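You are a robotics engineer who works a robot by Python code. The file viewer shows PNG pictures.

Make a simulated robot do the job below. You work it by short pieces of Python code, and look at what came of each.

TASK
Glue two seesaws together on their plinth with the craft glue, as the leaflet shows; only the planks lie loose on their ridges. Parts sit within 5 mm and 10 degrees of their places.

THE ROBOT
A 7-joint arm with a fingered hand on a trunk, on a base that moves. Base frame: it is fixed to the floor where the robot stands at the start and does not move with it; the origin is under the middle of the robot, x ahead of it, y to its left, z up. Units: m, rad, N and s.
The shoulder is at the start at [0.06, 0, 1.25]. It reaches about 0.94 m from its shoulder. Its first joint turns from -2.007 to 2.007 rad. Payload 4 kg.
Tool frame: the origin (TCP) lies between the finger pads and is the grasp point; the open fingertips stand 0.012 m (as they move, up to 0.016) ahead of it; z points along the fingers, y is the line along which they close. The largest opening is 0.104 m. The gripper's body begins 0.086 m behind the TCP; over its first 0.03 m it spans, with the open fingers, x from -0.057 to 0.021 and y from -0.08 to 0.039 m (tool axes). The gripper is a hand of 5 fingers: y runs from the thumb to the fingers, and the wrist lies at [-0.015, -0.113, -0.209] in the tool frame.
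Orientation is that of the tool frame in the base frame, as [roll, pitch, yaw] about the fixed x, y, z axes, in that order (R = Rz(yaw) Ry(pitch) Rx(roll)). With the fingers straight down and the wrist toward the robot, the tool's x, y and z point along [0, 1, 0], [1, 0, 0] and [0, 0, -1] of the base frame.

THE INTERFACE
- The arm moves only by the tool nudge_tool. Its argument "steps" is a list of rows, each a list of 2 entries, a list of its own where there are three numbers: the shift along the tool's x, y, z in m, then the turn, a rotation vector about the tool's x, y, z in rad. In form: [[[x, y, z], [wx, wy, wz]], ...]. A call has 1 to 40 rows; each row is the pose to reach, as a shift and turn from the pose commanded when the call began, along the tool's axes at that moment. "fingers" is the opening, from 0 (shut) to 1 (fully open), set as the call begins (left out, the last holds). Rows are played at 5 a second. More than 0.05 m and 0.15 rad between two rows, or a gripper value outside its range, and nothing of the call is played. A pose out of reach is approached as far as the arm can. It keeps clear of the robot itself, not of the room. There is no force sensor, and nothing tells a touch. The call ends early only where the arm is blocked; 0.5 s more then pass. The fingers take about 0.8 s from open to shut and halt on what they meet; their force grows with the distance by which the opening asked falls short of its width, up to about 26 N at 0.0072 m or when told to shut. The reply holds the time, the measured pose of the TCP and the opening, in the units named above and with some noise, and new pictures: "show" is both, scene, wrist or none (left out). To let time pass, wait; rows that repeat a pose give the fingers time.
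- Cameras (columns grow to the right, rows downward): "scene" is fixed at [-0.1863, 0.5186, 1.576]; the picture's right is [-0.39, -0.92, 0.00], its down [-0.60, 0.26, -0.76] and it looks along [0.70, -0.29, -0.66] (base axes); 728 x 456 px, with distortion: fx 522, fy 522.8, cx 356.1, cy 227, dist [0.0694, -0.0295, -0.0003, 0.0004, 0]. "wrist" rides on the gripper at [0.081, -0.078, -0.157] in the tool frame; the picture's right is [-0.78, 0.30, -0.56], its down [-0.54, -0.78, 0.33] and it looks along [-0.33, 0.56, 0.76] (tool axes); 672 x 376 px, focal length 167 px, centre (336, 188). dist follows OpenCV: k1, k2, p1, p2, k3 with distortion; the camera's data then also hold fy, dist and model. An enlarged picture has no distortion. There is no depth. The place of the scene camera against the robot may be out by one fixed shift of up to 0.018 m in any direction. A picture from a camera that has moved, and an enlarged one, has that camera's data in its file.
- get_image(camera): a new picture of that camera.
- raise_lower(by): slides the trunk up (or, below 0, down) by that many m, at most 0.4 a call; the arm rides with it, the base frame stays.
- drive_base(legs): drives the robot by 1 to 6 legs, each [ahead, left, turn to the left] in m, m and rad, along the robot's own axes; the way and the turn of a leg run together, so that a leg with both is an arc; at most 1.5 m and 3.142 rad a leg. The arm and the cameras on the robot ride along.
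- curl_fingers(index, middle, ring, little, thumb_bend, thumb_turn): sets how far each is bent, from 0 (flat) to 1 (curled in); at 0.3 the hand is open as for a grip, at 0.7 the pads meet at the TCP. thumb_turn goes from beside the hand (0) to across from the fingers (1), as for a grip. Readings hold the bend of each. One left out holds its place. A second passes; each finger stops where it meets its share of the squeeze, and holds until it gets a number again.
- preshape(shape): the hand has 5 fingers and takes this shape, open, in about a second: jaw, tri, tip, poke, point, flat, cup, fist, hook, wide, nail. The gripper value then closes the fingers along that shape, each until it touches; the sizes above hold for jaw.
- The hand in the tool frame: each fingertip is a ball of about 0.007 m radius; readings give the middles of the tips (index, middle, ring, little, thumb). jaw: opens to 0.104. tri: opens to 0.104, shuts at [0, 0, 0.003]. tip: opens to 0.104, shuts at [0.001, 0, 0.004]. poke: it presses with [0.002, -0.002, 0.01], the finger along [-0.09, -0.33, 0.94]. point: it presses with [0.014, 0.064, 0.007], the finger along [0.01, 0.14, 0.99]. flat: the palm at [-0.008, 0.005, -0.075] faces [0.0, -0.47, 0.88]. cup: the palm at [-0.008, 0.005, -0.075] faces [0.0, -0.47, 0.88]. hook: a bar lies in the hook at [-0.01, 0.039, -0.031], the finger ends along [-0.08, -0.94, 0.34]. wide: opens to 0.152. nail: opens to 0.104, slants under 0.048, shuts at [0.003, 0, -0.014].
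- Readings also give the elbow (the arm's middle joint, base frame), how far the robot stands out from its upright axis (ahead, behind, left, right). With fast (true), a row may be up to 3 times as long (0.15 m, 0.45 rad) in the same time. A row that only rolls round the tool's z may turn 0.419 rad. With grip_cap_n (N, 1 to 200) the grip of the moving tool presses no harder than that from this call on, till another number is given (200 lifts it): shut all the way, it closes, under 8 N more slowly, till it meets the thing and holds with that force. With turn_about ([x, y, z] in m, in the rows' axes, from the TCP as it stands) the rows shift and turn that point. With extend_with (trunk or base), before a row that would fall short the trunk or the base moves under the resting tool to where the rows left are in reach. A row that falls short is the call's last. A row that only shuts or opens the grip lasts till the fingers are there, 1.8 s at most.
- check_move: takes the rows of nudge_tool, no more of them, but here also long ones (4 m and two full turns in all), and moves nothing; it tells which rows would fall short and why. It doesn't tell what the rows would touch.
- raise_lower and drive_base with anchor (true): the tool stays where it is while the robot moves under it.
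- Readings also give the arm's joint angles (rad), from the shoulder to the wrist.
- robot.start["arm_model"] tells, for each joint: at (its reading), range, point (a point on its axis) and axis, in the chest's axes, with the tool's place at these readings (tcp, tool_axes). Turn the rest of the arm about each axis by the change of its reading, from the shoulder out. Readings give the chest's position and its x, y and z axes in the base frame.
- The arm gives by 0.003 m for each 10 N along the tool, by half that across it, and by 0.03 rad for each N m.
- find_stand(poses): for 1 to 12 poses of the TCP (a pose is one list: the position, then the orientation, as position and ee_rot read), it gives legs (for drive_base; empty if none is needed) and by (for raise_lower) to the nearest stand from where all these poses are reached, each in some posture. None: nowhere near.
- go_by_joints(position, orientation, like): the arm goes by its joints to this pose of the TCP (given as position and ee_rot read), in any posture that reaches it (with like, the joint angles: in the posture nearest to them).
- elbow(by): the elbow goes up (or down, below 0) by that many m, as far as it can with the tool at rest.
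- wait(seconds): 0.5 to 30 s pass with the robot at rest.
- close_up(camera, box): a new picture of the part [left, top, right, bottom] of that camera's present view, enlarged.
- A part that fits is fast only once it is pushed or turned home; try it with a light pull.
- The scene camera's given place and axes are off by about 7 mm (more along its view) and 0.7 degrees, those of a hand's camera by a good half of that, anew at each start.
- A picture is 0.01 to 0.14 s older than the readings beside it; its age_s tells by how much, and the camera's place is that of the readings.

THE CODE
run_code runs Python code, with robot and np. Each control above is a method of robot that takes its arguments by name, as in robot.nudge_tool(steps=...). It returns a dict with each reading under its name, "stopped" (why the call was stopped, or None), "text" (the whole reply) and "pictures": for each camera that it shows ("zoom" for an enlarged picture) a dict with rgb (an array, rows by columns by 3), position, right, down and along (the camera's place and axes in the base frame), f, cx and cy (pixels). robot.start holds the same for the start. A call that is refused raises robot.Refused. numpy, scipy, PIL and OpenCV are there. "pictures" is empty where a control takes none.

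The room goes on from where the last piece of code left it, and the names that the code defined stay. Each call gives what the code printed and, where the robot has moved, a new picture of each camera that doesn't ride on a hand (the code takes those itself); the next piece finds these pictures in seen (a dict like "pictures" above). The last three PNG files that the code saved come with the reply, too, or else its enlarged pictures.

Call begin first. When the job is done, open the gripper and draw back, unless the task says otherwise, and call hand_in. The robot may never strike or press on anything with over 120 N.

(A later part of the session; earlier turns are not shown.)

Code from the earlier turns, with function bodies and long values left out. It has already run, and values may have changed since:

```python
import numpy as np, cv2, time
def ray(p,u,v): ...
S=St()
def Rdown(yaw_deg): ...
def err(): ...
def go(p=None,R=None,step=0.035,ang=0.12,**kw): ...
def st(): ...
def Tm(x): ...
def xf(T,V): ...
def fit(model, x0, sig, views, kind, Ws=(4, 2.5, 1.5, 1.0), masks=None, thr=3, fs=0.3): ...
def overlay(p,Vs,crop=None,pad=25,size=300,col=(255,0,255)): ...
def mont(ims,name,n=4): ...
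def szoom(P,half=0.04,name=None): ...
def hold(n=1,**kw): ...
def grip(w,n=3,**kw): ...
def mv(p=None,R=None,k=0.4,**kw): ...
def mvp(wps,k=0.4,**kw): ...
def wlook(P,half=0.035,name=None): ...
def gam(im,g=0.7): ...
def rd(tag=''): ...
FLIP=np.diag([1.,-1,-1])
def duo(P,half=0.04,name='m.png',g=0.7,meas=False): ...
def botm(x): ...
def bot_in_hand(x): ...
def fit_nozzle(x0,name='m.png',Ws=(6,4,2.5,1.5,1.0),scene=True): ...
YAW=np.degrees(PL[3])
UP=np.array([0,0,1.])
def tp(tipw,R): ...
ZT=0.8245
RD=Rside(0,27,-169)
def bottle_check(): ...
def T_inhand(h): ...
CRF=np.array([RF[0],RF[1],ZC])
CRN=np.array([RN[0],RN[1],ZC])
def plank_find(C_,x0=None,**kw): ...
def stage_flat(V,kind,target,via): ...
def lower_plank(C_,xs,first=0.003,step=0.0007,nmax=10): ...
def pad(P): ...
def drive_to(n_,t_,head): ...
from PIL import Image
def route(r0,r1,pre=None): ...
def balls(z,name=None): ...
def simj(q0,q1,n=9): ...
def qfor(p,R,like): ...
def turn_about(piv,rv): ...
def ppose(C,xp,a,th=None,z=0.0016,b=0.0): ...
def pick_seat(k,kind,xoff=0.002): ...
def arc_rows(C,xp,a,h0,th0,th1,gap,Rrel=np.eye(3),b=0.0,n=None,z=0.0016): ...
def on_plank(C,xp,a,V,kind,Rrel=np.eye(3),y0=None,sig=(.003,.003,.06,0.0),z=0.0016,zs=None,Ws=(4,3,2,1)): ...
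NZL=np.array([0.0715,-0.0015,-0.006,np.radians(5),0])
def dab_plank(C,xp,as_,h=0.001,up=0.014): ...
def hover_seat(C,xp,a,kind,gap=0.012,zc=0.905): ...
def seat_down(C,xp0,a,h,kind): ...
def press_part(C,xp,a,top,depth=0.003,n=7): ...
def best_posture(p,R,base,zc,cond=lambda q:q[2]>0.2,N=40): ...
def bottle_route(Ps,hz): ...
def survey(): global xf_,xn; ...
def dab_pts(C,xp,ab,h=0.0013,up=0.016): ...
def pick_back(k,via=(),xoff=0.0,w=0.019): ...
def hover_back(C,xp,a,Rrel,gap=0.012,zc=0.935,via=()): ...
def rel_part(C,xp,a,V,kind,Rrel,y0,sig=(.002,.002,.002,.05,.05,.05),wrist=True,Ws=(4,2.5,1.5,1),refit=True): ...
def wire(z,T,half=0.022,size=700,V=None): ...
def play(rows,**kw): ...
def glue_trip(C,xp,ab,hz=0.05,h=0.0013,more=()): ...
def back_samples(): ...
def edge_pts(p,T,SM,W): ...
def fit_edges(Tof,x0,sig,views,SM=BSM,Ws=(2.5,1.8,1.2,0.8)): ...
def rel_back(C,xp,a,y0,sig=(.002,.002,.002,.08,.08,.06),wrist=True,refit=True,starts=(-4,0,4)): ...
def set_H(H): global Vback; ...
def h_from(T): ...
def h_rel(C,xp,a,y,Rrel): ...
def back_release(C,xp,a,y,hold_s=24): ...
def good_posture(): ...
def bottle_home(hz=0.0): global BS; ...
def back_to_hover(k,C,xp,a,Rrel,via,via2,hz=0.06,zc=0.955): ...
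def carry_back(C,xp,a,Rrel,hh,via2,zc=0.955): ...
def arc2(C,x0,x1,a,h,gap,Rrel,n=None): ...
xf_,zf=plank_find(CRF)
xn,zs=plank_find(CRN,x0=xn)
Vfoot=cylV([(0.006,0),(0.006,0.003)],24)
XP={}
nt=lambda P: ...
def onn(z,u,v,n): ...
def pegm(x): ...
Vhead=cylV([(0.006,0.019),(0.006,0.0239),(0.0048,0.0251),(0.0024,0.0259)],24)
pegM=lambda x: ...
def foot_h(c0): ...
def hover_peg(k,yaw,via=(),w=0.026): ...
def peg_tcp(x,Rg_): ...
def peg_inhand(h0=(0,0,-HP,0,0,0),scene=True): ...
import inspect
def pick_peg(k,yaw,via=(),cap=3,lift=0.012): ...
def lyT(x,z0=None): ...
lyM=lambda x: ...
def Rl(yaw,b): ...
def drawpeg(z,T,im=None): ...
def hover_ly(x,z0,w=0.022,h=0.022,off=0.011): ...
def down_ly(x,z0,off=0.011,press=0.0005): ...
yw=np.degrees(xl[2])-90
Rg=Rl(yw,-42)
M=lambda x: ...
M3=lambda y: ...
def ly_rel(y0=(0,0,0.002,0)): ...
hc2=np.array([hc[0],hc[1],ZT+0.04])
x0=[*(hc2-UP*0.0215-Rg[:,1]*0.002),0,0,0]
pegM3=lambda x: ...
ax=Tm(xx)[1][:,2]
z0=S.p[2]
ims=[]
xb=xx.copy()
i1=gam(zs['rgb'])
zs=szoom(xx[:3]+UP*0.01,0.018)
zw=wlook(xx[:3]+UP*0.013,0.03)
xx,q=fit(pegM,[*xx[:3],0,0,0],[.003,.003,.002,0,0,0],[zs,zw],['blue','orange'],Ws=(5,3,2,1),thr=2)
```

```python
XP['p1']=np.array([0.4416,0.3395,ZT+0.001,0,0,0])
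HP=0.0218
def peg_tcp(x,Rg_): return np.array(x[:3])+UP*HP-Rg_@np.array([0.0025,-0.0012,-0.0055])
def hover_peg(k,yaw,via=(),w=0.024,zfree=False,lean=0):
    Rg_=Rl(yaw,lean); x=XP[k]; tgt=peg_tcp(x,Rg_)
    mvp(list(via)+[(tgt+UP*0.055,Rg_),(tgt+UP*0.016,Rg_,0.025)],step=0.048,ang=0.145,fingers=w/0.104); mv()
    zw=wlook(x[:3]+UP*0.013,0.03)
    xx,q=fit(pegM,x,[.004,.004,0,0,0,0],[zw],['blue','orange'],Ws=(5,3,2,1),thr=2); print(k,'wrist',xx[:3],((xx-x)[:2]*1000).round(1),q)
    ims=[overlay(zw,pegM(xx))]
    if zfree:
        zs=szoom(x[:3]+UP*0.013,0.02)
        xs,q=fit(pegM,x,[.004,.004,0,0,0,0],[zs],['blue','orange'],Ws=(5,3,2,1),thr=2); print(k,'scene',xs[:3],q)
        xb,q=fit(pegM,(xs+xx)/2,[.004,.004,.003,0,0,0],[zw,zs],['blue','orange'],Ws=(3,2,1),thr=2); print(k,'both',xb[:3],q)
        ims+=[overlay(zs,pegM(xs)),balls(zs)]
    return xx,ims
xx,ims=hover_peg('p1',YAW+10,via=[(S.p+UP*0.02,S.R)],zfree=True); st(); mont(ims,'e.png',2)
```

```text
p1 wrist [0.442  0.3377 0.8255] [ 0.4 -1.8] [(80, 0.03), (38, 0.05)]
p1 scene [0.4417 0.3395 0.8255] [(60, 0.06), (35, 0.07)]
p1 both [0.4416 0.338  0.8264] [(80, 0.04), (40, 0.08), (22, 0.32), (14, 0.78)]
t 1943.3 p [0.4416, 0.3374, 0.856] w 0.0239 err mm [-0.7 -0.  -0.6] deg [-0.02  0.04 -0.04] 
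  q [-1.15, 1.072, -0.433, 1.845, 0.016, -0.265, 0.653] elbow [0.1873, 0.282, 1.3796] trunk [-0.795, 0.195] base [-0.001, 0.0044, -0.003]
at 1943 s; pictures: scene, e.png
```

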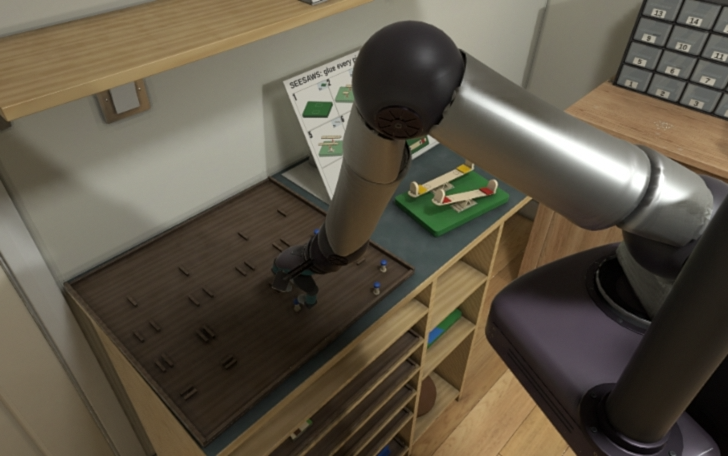

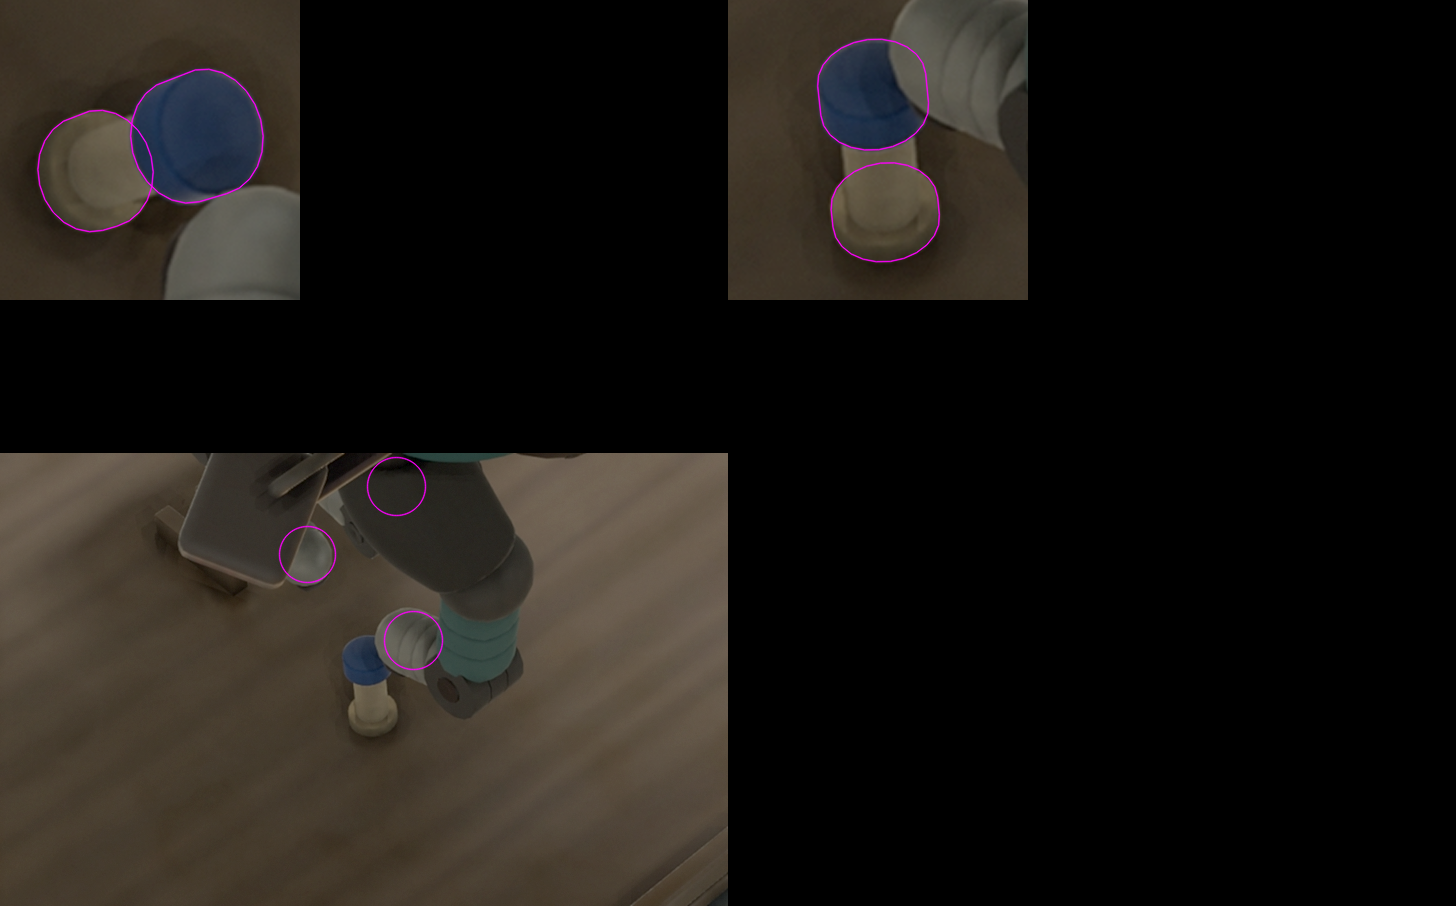

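```python
def peg_inhand(h0=None,scene=True,sig=(.002,.002,.0015,.08,.08,0)):
    if h0 is None:
        ft=np.array(S.r['fingertips']); m_=(ft[0]+ft[4])/2; h0=(m_[0],-m_[1],-HP+0.0055,0,0,0)
    m=lambda h:[xf(T_inhand(h),Vhead),xf(T_inhand(h),Vfoot)]; c=T_inhand(np.array(h0,float))[0]+UP*0.012
    views=[wlook(c,0.03)]+([szoom(c,0.025)] if scene else [])
    h,q=fit(m,h0,sig,views,['blue','orange'],Ws=(4,3,2,1),thr=2); print('peg in hand',(h[:3]*1000).round(1),np.degrees(h[3:5]).round(1),'exp',(np.array(h0[:3])*1000).round(1),q)
    return h,[overlay(v,m(h),size=400) for v in views]
def take_peg(xx,yaw,cap=3,lift=0.010,lean=0):
    Rg_=Rl(yaw,lean); tgt=peg_tcp(xx,Rg_)
    mv(tgt,Rg_,step=0.008)
    hold(3,fingers=0.0,grip_cap_n=cap); rd('shut')
    go(S.p+UP*lift,step=0.005); rd('up')
xx[2]+=0.0004
take_peg(xx,YAW+10)
hP,ims=peg_inhand()
zw,zs=duo(S.p,0.025,'d1.png'); mont(ims,'e.png')
```

```text
shut t 1946.2 cmdz 0.8425 err [0.5 0.2 1.3] [-0.   0.1 -0.1] w 0.0002 idx [  4.    2.8 -14.9] th [  2.3  -9.8 -16.4]
up t 1947.1 cmdz 0.8525 err [ 0.  -0.5  1.5] [-0.   0.1 -0.1] w 0.0 idx [  3.7   3.1 -13.7] th [  2.6  -8.9 -16.1]
peg in hand [  5.2   4.2 -21.5] [-3.7  2.6] exp [  3.2   2.9 -16.3] [(61, 0.28), (49, 0.37), (62, 0.15), (48, 0.19)]
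at 1947 s; pictures: scene, d1.png, e.png
```

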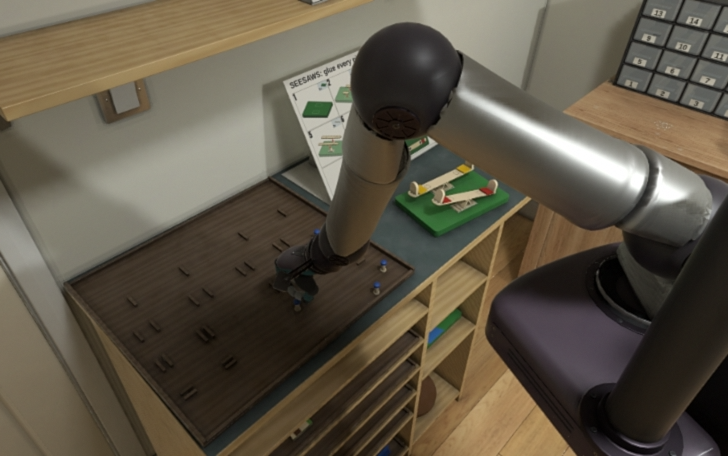

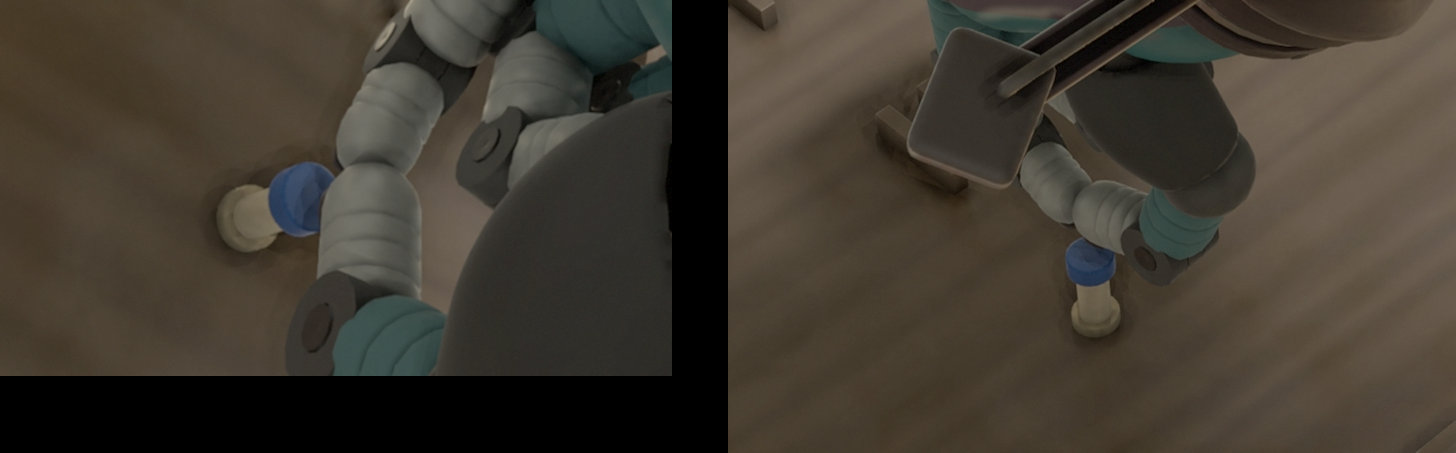

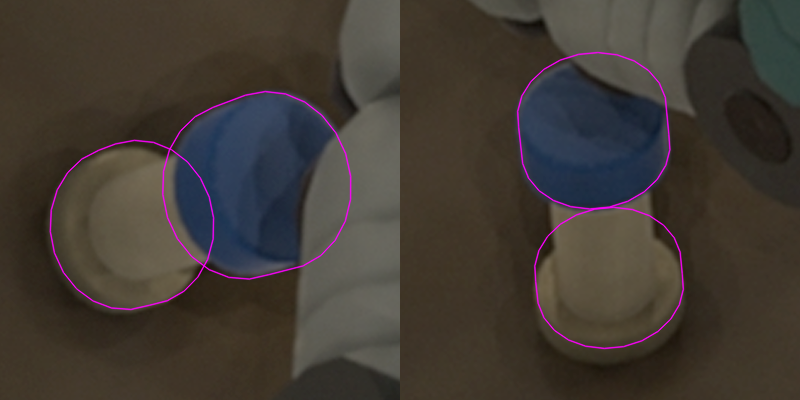

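```python
grip(0.024,3)
XP['p1']=xx.copy()
HP=0.0197
def settle(tgt,R,n=2,tol=0.0006):
    # bring the measured TCP onto tgt
    mv(tgt,R,step=0.008)
    for i in range(n):
        p=np.array(S.r['position']); hold(1); p=(p+np.array(S.r['position']))/2; e=tgt-p
        if abs(e[2])<tol and np.linalg.norm(e[:2])<2*tol: break
        go(S.p+e*0.9,R)
    return e
def take_peg(xx,yaw,cap=3,lift=0.010,lean=0):
    Rg_=Rl(yaw,lean); tgt=peg_tcp(xx,Rg_)
    e=settle(tgt,Rg_); print('left',(e*1000).round(1),'z off',round((S.r['position'][2]-tgt[2])*1000,1)); rd('pre')
    hold(3,fingers=0.0,grip_cap_n=cap); rd('shut')
    go(S.p+UP*lift,step=0.005); rd('up')
xx,ims=hover_peg('p1',YAW+10)
take_peg(xx,YAW+10)
hP,ims=peg_inhand()
zw,zs=duo(S.p,0.025,'d1.png'); mont(ims,'e.png')
```

```text
p1 wrist [0.4402 0.3382 0.8259] [-1.8  0.4] [(80, 0.04), (41, 0.1)]
left [-0.3 -0.1  0.4] z off -0.5
pre t 1951.3 cmdz 0.8400 err [ 0.2 -0.1 -0.4] [-0.1  0.1  0. ] w 0.0236 idx [  3.9  18.8 -13.4] th [  2.  -20.  -14.8]
shut t 1953.0 cmdz 0.8400 err [ 0.4 -0.2  0. ] [-0.1  0.1  0. ] w 0.0053 idx [  4.    7.6 -12.8] th [  2.9 -14.7 -14.6]
up t 1953.9 cmdz 0.8500 err [ 1.  -0.4 -0.5] [-0.1  0.1  0. ] w 0.0054 idx [  4.    7.6 -12.8] th [  2.9 -14.7 -14.6]
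peg in hand [  3.1   1.7 -15.5] [-1.3 -3.5] exp [  3.4   3.6 -14.2] [(48, 0.1), (63, 0.47), (37, 0.64), (65, 0.07)]
at 1954 s; pictures: scene, d1.png, e.png
```

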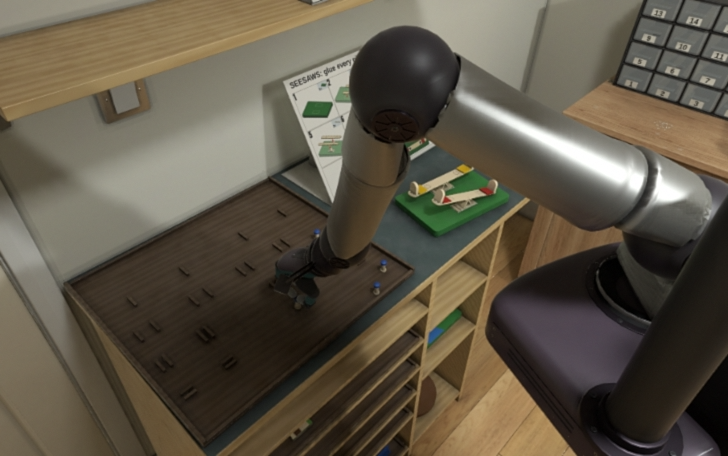

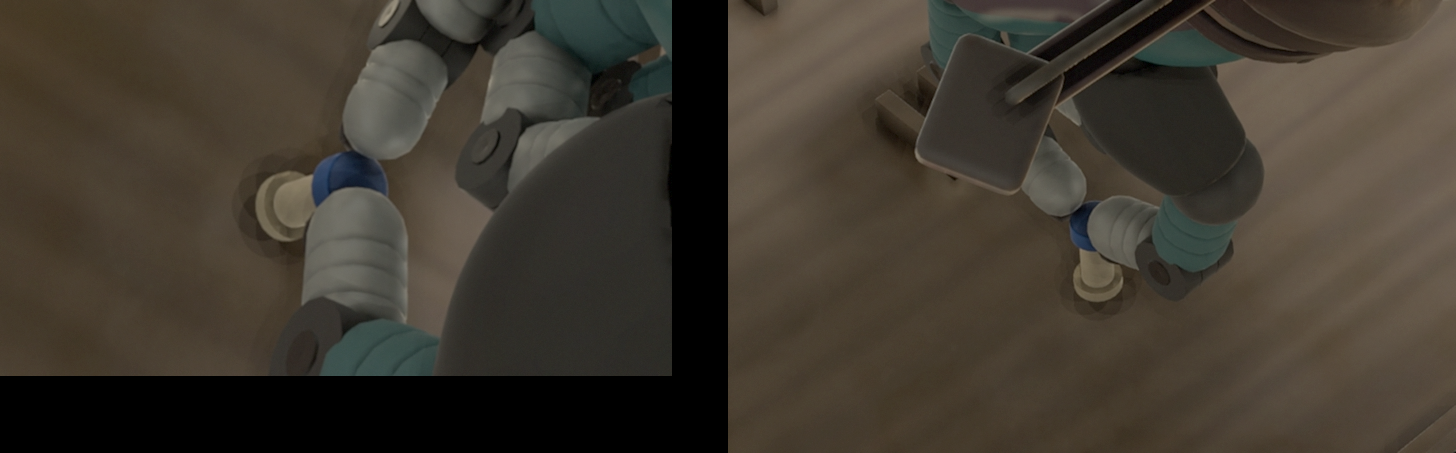

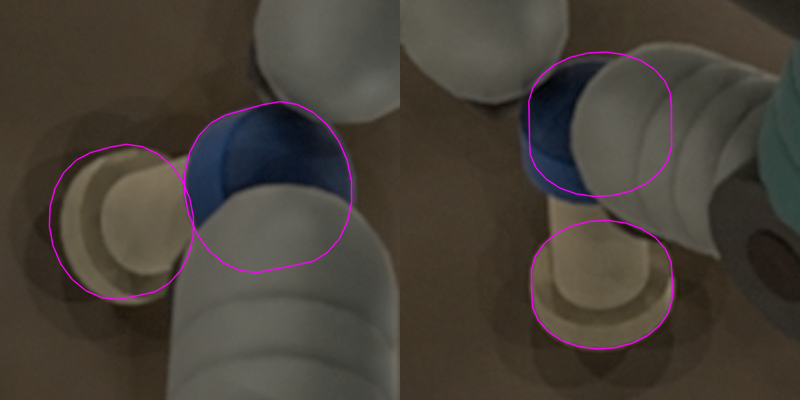

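```python
mvp([(S.p+UP*0.03,S.R,0.015),([0.52,0.25,0.885],Rl(YAW,0),0.04),([0.52,0.25,0.885],Rl(YAW,14))],step=0.04,ang=0.13); rd()
hP,ims=peg_inhand()
mvp([([0.52,0.25,0.885],Rl(YAW,-14))],step=0.04,ang=0.13); rd()
hP,ims2=peg_inhand()
mont(ims+ims2,'e.png'); st()
```

```text
t 1956.0 cmdz 0.8856 err [-0.4  0.1  0.8] [ 0.1 -0.3  0. ] w 0.0054 idx [  4.    7.6 -12.8] th [  2.9 -14.7 -14.6]
peg in hand [  4.    0.9 -14.9] [-4.  -5.4] exp [  3.4   3.6 -14.2] [(47, 0.06), (41, 0.32), (10, 0.25), (52, 0.15)]
 t 1957.4 cmdz 0.8844 err [ 0.   0.2 -0.8] [0.1 0.1 0.1] w 0.0054 idx [  4.    7.6 -12.8] th [  2.9 -14.7 -14.6]
peg in hand [  3.7   3.6 -13.2] [-0.4 -2.4] exp [  3.4   3.6 -14.2] [(51, 0.08), (45, 0.47), (36, 0.44), (28, 0.05)]
t 1957.4 p [0.52, 0.2503, 0.8836] w 0.0054 err mm [ 0.   0.2 -0.8] deg [0.06 0.13 0.07] 
  q [-1.168, 1.121, -0.66, 1.763, 0.044, -0.016, 0.637] elbow [0.185, 0.2936, 1.3664] trunk [-0.795, 0.195] base [-0.0009, 0.0044, -0.003]
at 1957 s; pictures: scene, e.png
```

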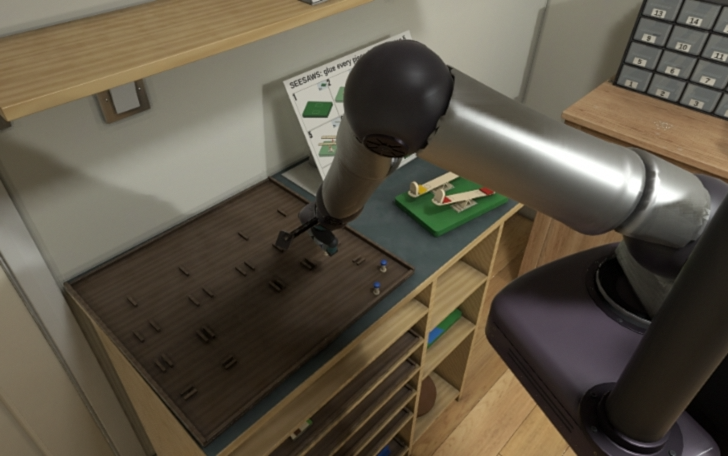

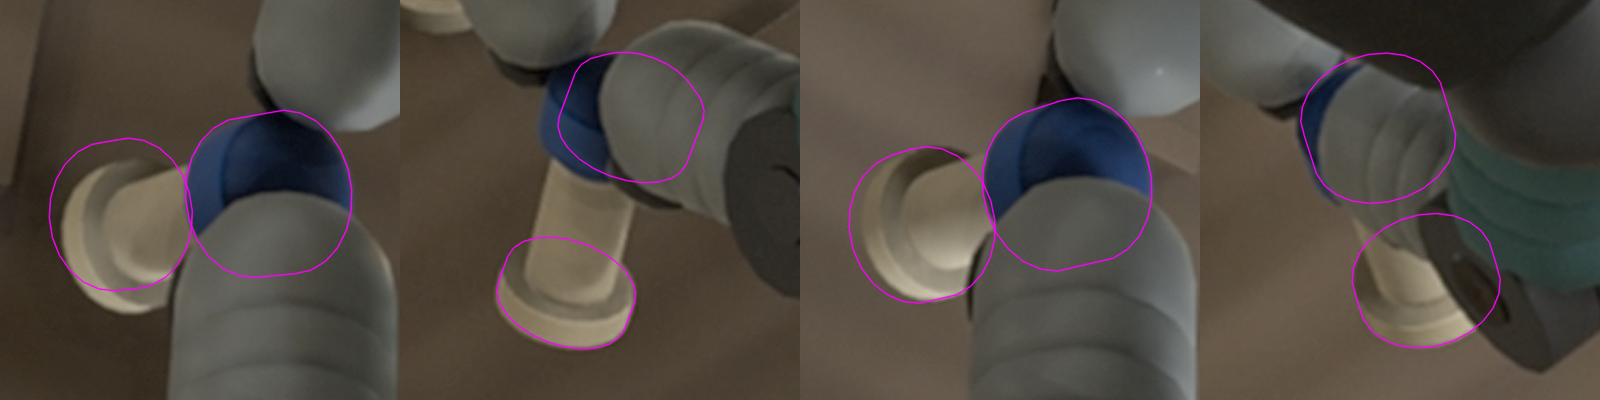

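```python
hP=np.array([0.0035,0.0036,-0.0135,0,0,0])
Pd=np.array([0.49,0.25,ZT+0.0007]); Rg=Rdown(YAW+10); tgt=Pd-Rg@FLIP@hP[:3]
mvp([(tgt+UP*0.03,Rg),(tgt+UP*0.004,Rg,0.012)]); mv(); ims=[]
for dz in (0.004,0.0015,0,-0.0015):
    go(tgt+UP*dz,Rg,step=0.003); hold(1); rd(dz); zw=wlook(Pd+UP*0.012,0.02); ims.append(gam(zw['rgb']))
go(S.p+UP*0.001); grip(0.013,3); grip(0.024,2); rd('open')
mv(S.p+UP*0.016,step=0.008)
XP['p1']=np.array([*Pd,0,0,0]); zw=wlook(Pd+UP*0.013,0.03)
xx,q=fit(pegM,XP['p1'],[.004,.004,0,0,0,0],[zw],['blue','orange'],Ws=(5,3,2,1),thr=2); print(xx[:3],(xx[:2]-Pd[:2])*1000,q); XP['p1']=xx
mont(ims+[overlay(zw,pegM(xx))],'e.png',2)
```

```text
0.004 t 1960.4 cmdz 0.8427 err [-0.3  0.5  0.5] [ 0.3 -0.1 -0.2] w 0.0053 idx [  4.    7.6 -12.8] th [  3.4 -13.1 -15.6]
0.0015 t 1961.2 cmdz 0.8402 err [0.5 0.1 1.9] [ 0.3 -0.1 -0.2] w 0.0052 idx [  4.    7.6 -12.8] th [  3.4 -13.1 -15.6]
0 t 1961.9 cmdz 0.8387 err [-0.5 -0.1  2.4] [ 0.3 -0.1 -0.2] w 0.0056 idx [  4.    7.6 -12.8] th [  3.4 -13.1 -15.6]
-0.0015 t 1962.6 cmdz 0.8372 err [-0.5 -0.1  3.6] [ 0.4 -0.1 -0.2] w 0.0058 idx [  4.    7.6 -12.8] th [  3.4 -13.1 -15.6]
open t 1965.4 cmdz 0.8382 err [ 0.5 -0.7  0.2] [ 0.3 -0.1 -0.2] w 0.0249 idx [  2.   19.1 -14.3] th [  3.1 -20.1 -14.6]
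[0.4936 0.2487 0.8252] [ 3.5859 -1.2864] [(80, 0.04), (39, 0.13)]
at 1966 s; pictures: scene, e.png
```

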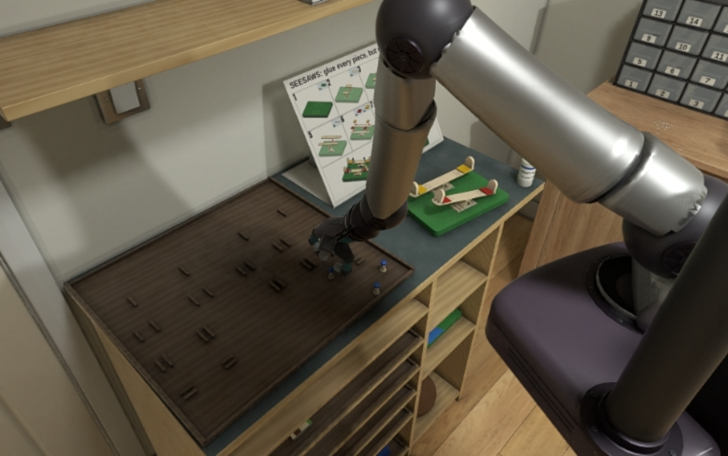

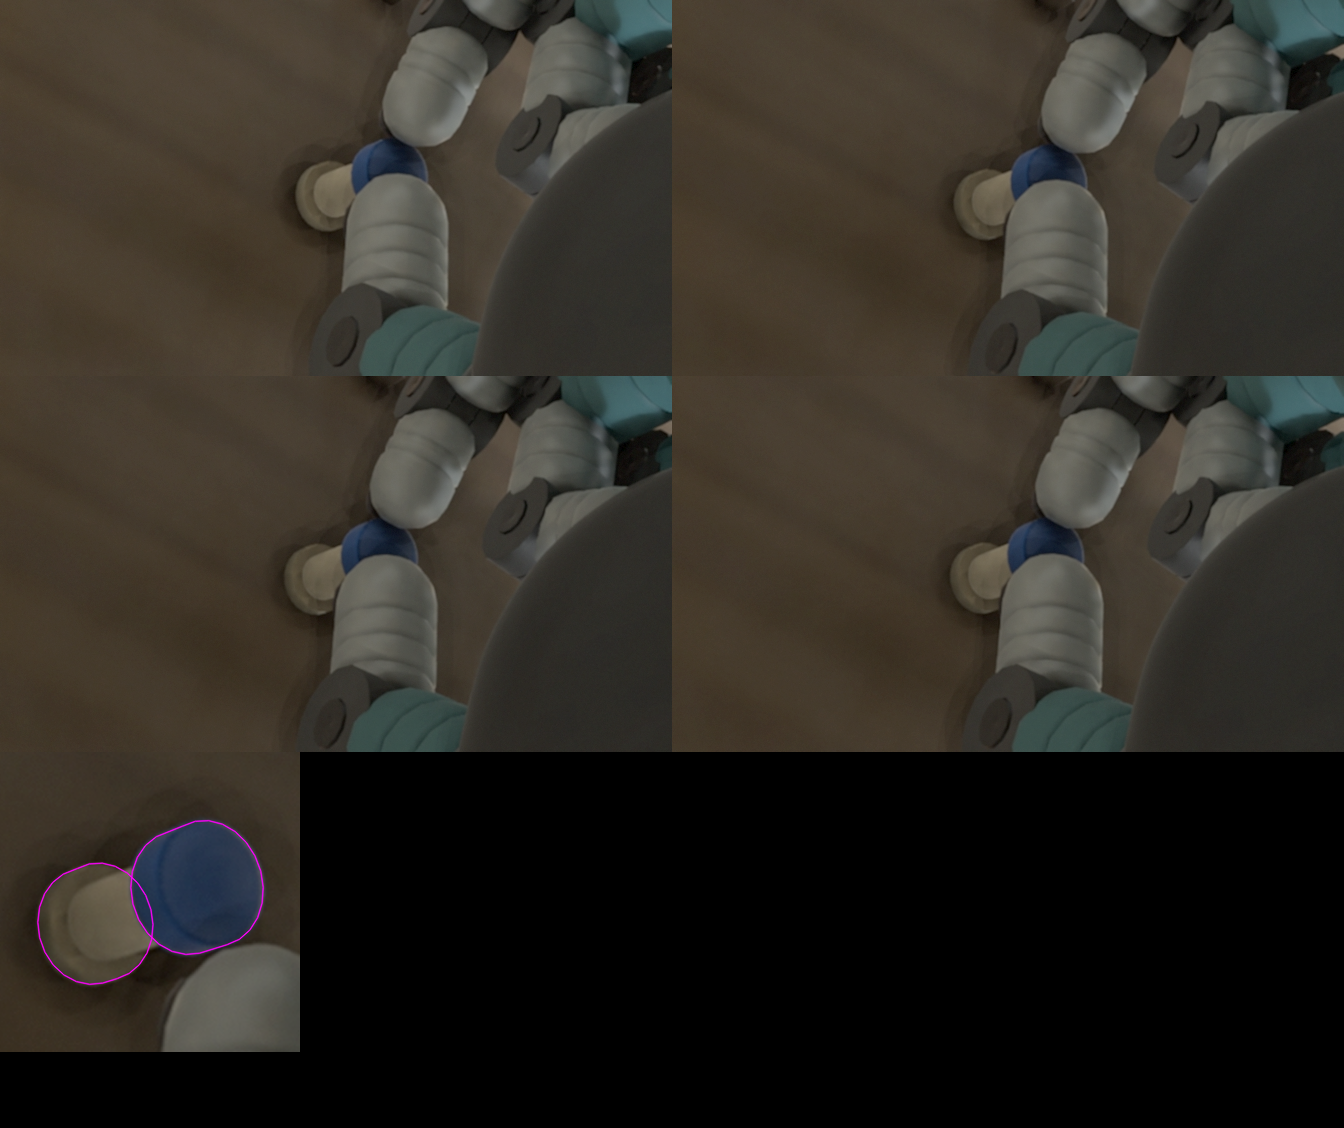

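```python
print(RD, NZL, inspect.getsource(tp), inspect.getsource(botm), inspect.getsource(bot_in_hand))
mv(S.p+UP*0.05,step=0.03)
good_posture(); st()
xn,zs=plank_find(CRN,x0=xn); xf_,zf=plank_find(CRF,x0=xf_)
z=szoom((CRN+CRF)/2,0.08); Image.fromarray(cv2.resize(gam(z['rgb']),None,fx=2,fy=2,interpolation=cv2.INTER_CUBIC)).save('e.png')
```

```text
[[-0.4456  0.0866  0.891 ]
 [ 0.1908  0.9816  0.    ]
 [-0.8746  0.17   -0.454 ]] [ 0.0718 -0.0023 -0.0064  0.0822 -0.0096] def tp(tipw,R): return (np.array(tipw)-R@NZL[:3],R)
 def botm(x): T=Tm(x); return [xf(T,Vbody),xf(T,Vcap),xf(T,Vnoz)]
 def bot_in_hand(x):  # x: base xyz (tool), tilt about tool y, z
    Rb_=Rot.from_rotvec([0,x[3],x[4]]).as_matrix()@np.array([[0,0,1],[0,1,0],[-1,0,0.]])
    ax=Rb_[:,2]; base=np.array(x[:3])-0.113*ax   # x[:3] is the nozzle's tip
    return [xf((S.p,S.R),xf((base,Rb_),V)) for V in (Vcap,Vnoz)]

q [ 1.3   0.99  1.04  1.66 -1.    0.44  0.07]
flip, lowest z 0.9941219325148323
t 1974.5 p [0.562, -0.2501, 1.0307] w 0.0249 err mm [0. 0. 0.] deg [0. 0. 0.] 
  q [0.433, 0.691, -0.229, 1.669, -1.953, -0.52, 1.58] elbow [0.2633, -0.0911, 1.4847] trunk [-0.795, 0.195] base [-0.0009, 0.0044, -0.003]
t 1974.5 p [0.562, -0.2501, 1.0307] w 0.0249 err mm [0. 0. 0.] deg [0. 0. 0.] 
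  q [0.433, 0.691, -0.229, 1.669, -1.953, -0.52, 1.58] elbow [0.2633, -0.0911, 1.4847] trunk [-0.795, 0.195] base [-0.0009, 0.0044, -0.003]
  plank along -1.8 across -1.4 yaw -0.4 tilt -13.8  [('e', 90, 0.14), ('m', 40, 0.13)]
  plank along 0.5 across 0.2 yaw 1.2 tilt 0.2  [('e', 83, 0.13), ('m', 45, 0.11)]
at 1975 s; pictures: scene, e.png
```

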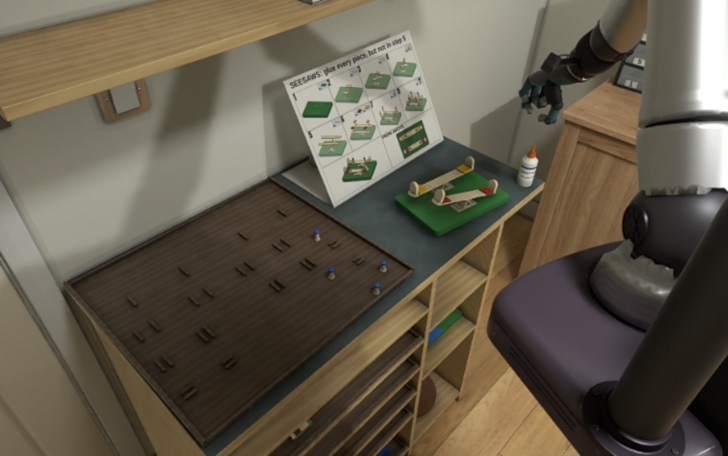

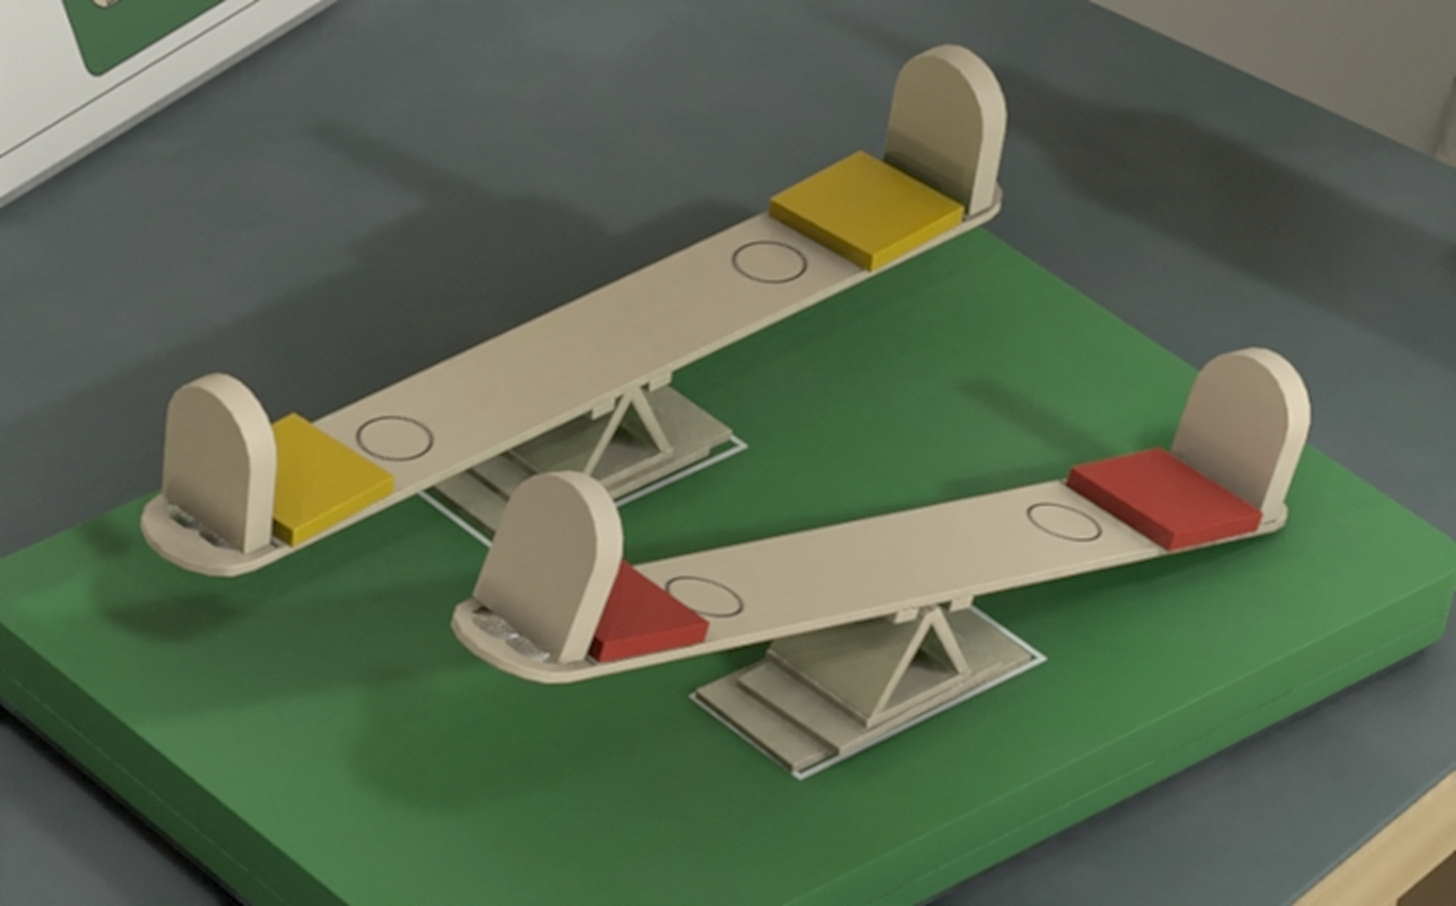

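```python
xn,tg=glue_trip(CRN,xn,[(-0.046,0)],hz=0.07)
```

```text
bottle [ 0.6057 -0.3113] [(70, 0.21), (75, 0.23), (72, 0.18)]
bottle [ 0.6067 -0.314 ] [(59, 0.27), (71, 0.27), (72, 0.05)]
edge gap 0.036449796958207326
  plank along -1.8 across -1.4 yaw -0.4 tilt -13.8  [('e', 90, 0.12), ('m', 40, 0.12)]
t 1981.3 p [0.538, -0.3361, 0.8675] w 0.063 err mm [-0.7 -0.2  0.7] deg [-0.06 -0.04  0.08] 
  q [1.176, 1.574, 0.311, 1.504, -0.86, -1.227, 1.361] elbow [0.1936, -0.3216, 1.203] trunk [-0.795, 0.195] base [-0.0009, 0.0044, -0.003]
shut t 1986.8 cmdz 0.8597 err [ 1.2  1.  -1.3] [0. 0. 0.] w 0.031 idx [ 8.6 21.8  5. ] th [ -0.9 -23.2   3.3]
t 1994.5 p [0.6141, -0.1629, 0.9425] w 0.0301 err mm [-0.4  1.9  1.4] deg [-0.09 -0.05  0.02] 
  q [0.415, 1.173, -0.312, 1.588, -1.239, -1.442, -0.658] elbow [0.3552, -0.1265, 1.3415] trunk [-0.785, 0.205] base [-0.0009, 0.0044, -0.003]
tip in tool [73.7  0.3 -4.8] [6.  0.8] [(62, 0.3), (74, 0.16), (62, 0.52), (67, 0.14)] tip world [ 0.5774 -0.1505  0.8788]
  plank along -1.8 across -1.4 yaw -0.4 tilt -13.8  [('e', 89, 0.12), ('m', 37, 0.13)]
 t 1997.0 cmdz 0.9342 err [ 0.8 -1.6  0.2] [0.  0.1 0. ] w 0.0314 idx [ 8.5 22.1  3.5] th [  1.  -24.4   2.9]
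at 1997 s; pictures: scene, n.png, m.png
```

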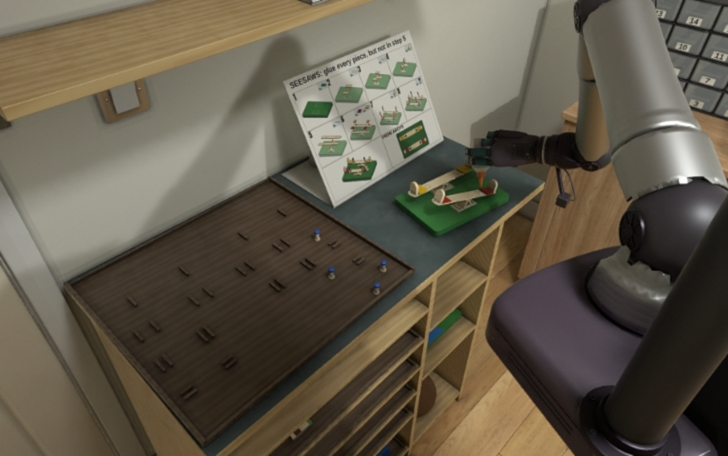

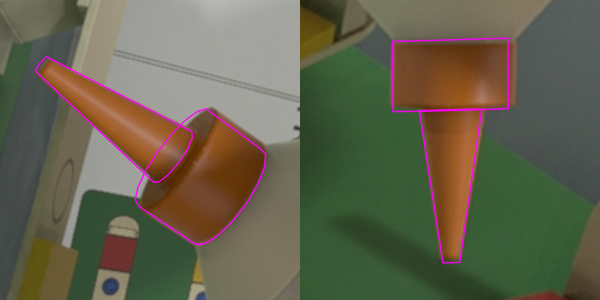

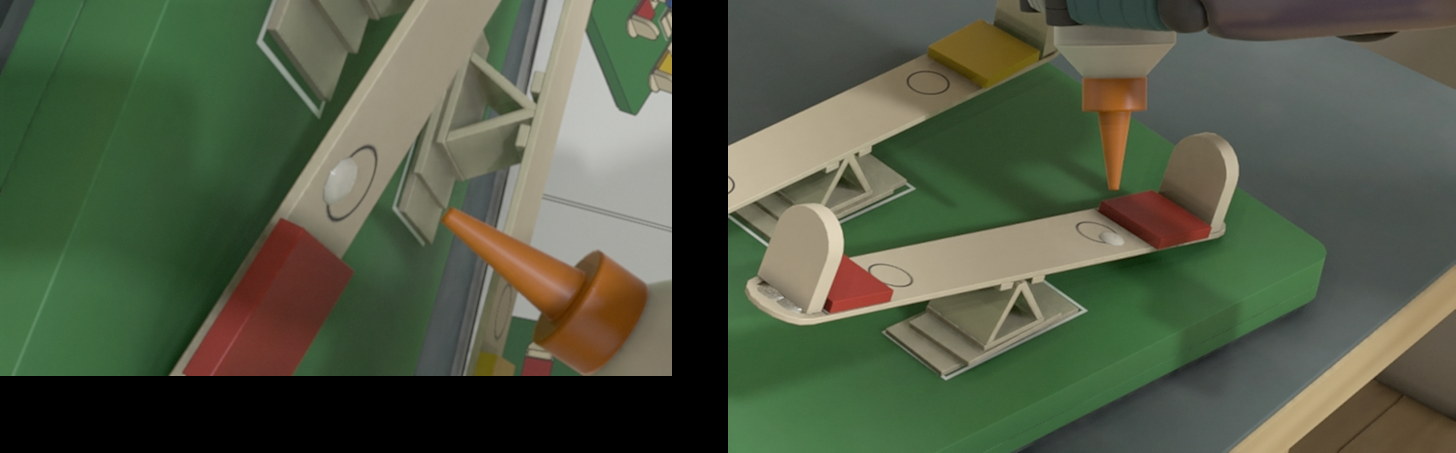

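```python
P,Rq=ppose(CRN,xn,-0.046); zs=szoom(P,0.03)
def onplane(z,u,v,P,n):
    d=ray(z,u,v); o=np.array(z['position']); return o+d*((P-o)@n)/(d@n)
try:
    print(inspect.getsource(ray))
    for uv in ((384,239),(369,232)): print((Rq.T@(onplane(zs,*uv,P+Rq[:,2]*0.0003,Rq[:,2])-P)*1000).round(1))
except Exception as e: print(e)
zw=wlook(P,0.03)
for uv in ((341,181),(352,183)): print((Rq.T@(onplane(zw,*uv,P+Rq[:,2]*0.0003,Rq[:,2])-P)*1000).round(1))
NZL=fit_nozzle(NZL,'n.png',Ws=(3,2,1)); print(((Rq.T@(S.p+S.R@NZL[:3]-P))*1000).round(1))
```

```text
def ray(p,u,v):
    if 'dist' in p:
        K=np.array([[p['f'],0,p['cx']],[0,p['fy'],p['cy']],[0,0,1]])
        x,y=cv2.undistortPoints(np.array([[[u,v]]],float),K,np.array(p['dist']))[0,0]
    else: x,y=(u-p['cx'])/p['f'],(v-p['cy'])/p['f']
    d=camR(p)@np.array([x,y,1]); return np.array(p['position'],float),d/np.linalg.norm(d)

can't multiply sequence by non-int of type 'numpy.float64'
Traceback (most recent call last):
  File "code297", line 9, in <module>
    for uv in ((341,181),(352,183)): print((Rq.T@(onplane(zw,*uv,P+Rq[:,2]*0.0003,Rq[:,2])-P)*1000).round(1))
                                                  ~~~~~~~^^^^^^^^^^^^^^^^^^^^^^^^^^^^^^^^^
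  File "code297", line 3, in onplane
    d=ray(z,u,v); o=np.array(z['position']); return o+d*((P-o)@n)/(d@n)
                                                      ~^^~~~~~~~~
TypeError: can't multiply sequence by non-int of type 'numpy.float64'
at 1997 s; pictures: 2615_zoom.png, 2616_zoom.png
```

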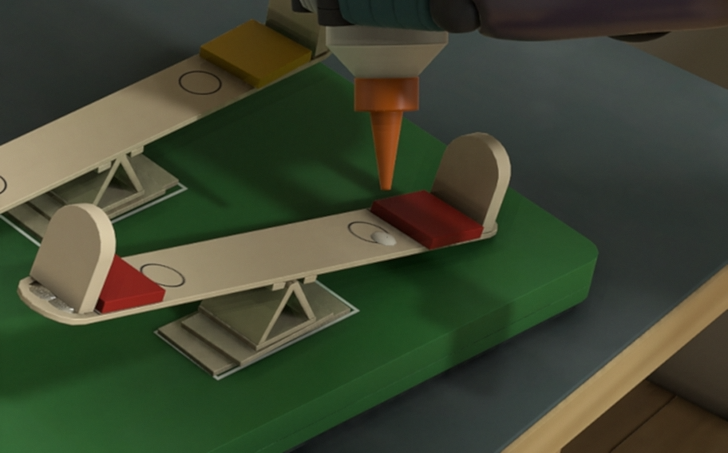

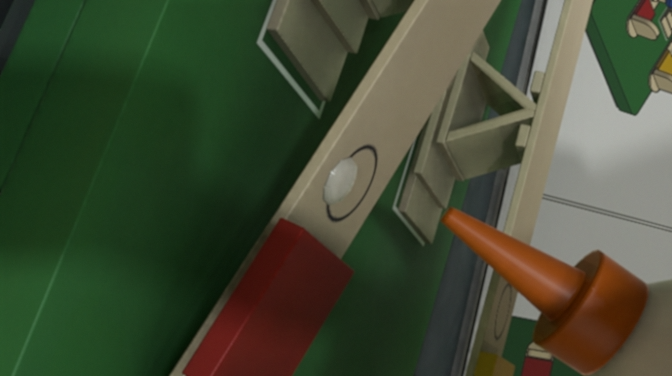

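```python
def onplane(z,u,v,P,n):
    o,d=ray(z,u,v); return o+d*((P-o)@n)/(d@n)
for uv in ((384,239),(369,232)): print((Rq.T@(onplane(zs,*uv,P+Rq[:,2]*0.0003,Rq[:,2])-P)*1000).round(1))
for uv in ((339,180),(352,183)): print((Rq.T@(onplane(zw,*uv,P+Rq[:,2]*0.0003,Rq[:,2])-P)*1000).round(1))
NZL=fit_nozzle(NZL,'n.png',Ws=(3,2,1)); print(((Rq.T@(S.p+S.R@NZL[:3]-P))*1000).round(1))
o1,d1=ray(zs,386,189); o2,d2=ray(zw,446,212)
A=np.column_stack([d1,-d2]); t=np.linalg.lstsq(A,o2-o1,rcond=None)[0]; a1,a2=o1+d1*t[0],o2+d2*t[1]; print((Rq.T@(a1-P)*1000).round(1),(Rq.T@(a2-P)*1000).round(1))
```

```text
[-1.   5.1  0.3]
[0.8 0.3 0.3]
[1.2 3.1 0.3]
[ 2.5 -1.3  0.3]
tip in tool [73.2 -0.6 -7.3] [5.  0.1] [(70, 0.36), (77, 0.08), (46, 0.34), (69, 0.14)] tip world [ 0.5752 -0.155   0.8734]
[ 3.5  2.3 17. ]
[ 3.7  2.5 17.3] [ 3.6  2.4 17.5]
at 1997 s; pictures: n.png
```

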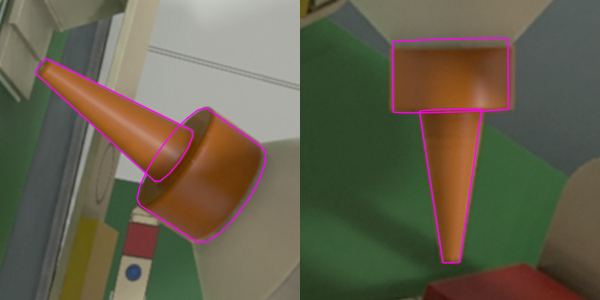

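```python
tg2=dab_pts(CRN,xn,[(-0.046,-0.0035)]); rd(); zw,zs=duo(P,0.03,'m.png')
```

```text
t 1999.3 cmdz 0.9328 err [-0.   0.1 -2.6] [-0.1  0.1 -0. ] w 0.0314 idx [ 8.5 22.1  3.5] th [  1.  -24.4   2.9]
at 1999 s; pictures: scene, m.png
```

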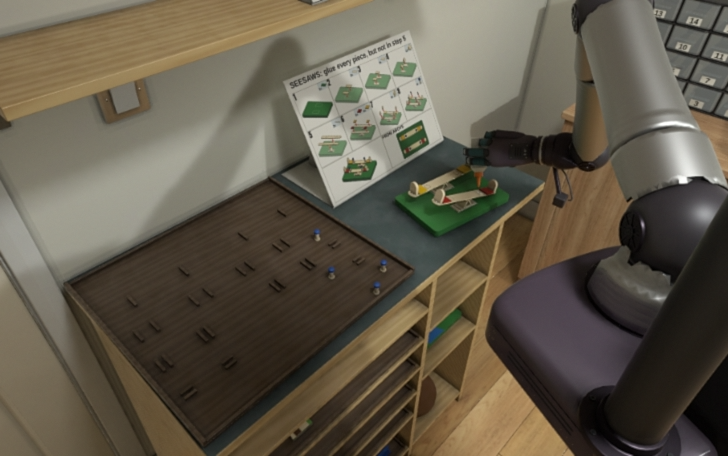

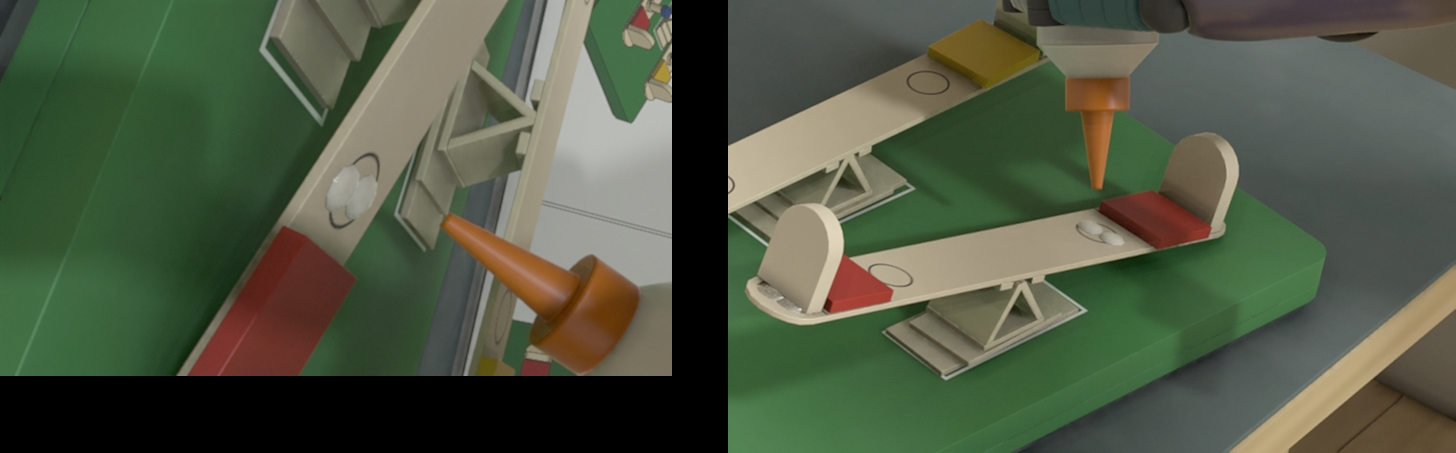

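```python
def fetch_peg(k,yaw=None):
    yaw=YAW+8 if yaw is None else yaw
    mvp([([0.52,-0.12,1.0],Rdown(yaw))],step=0.048,ang=0.145); S.r=robot.preshape(shape='nail')
    x=XP[k]
    xx,ims=hover_peg(k,yaw,via=[([x[0],x[1]-0.06,0.96],Rdown(yaw))]); XP[k]=xx
    assert np.linalg.norm(xx[:2]-x[:2])<0.006
    take_peg(xx,yaw); print('since dab',S.r['clock']-tg)
    zw=wlook(S.p-UP*0.005,0.025)
    return ims+[gam(zw['rgb'])]
z=bottle_home(0.07); xb,imb=bottle_check()
XP['p1'][2]=0.826
ims=fetch_peg('p1'); mont(ims+[imb],'e.png',2)
```

```text
0.002 t 2007.3 cmdz 0.8617 err [-0.2 -0.1 -0.7] [-0.1  0.1 -0.2] w 0.0318 idx [ 8.5 22.1  3.5] th [  1.  -24.4   2.9]
-0.001 t 2007.9 cmdz 0.8587 err [-1.5 -0.1 -0.5] [-0.1  0.1 -0.2] w 0.0318 idx [ 8.5 22.1  3.5] th [  1.  -24.4   2.9]
-0.003 t 2008.3 cmdz 0.8567 err [-0.   0.4  2.2] [-0.3  0.  -0.1] w 0.0318 idx [ 8.5 22.1  3.5] th [  1.9 -24.1   3.1]
bottle(scene) [ 0.6059 -0.3158] [(57, 0.31), (43, 0.29), (59, 0.08)]
p1 wrist [0.4925 0.2486 0.826 ] [-1.1 -0.1] [(80, 0.05), (35, 0.09)]
left [1.3 0.4 1.1] z off 1.1
pre t 2025.2 cmdz 0.8410 err [-1.8 -2.   0.3] [-0.   0.3  0.2] w 0.0244 idx [  2.9  18.3 -14.2] th [  2.8 -19.5 -14.7]
shut t 2026.8 cmdz 0.8410 err [-1.3 -2.   0.4] [-0.   0.3  0.2] w 0.0055 idx [  3.5   8.5 -12.7] th [  2.7 -13.  -15.1]
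up t 2027.7 cmdz 0.8510 err [-1.1 -0.5 -1. ] [-0.   0.3  0.2] w 0.0054 idx [  3.5   8.5 -12.7] th [  2.7 -13.  -15.1]
since dab 30.700000000000045
at 2028 s; pictures: scene, e.png
```

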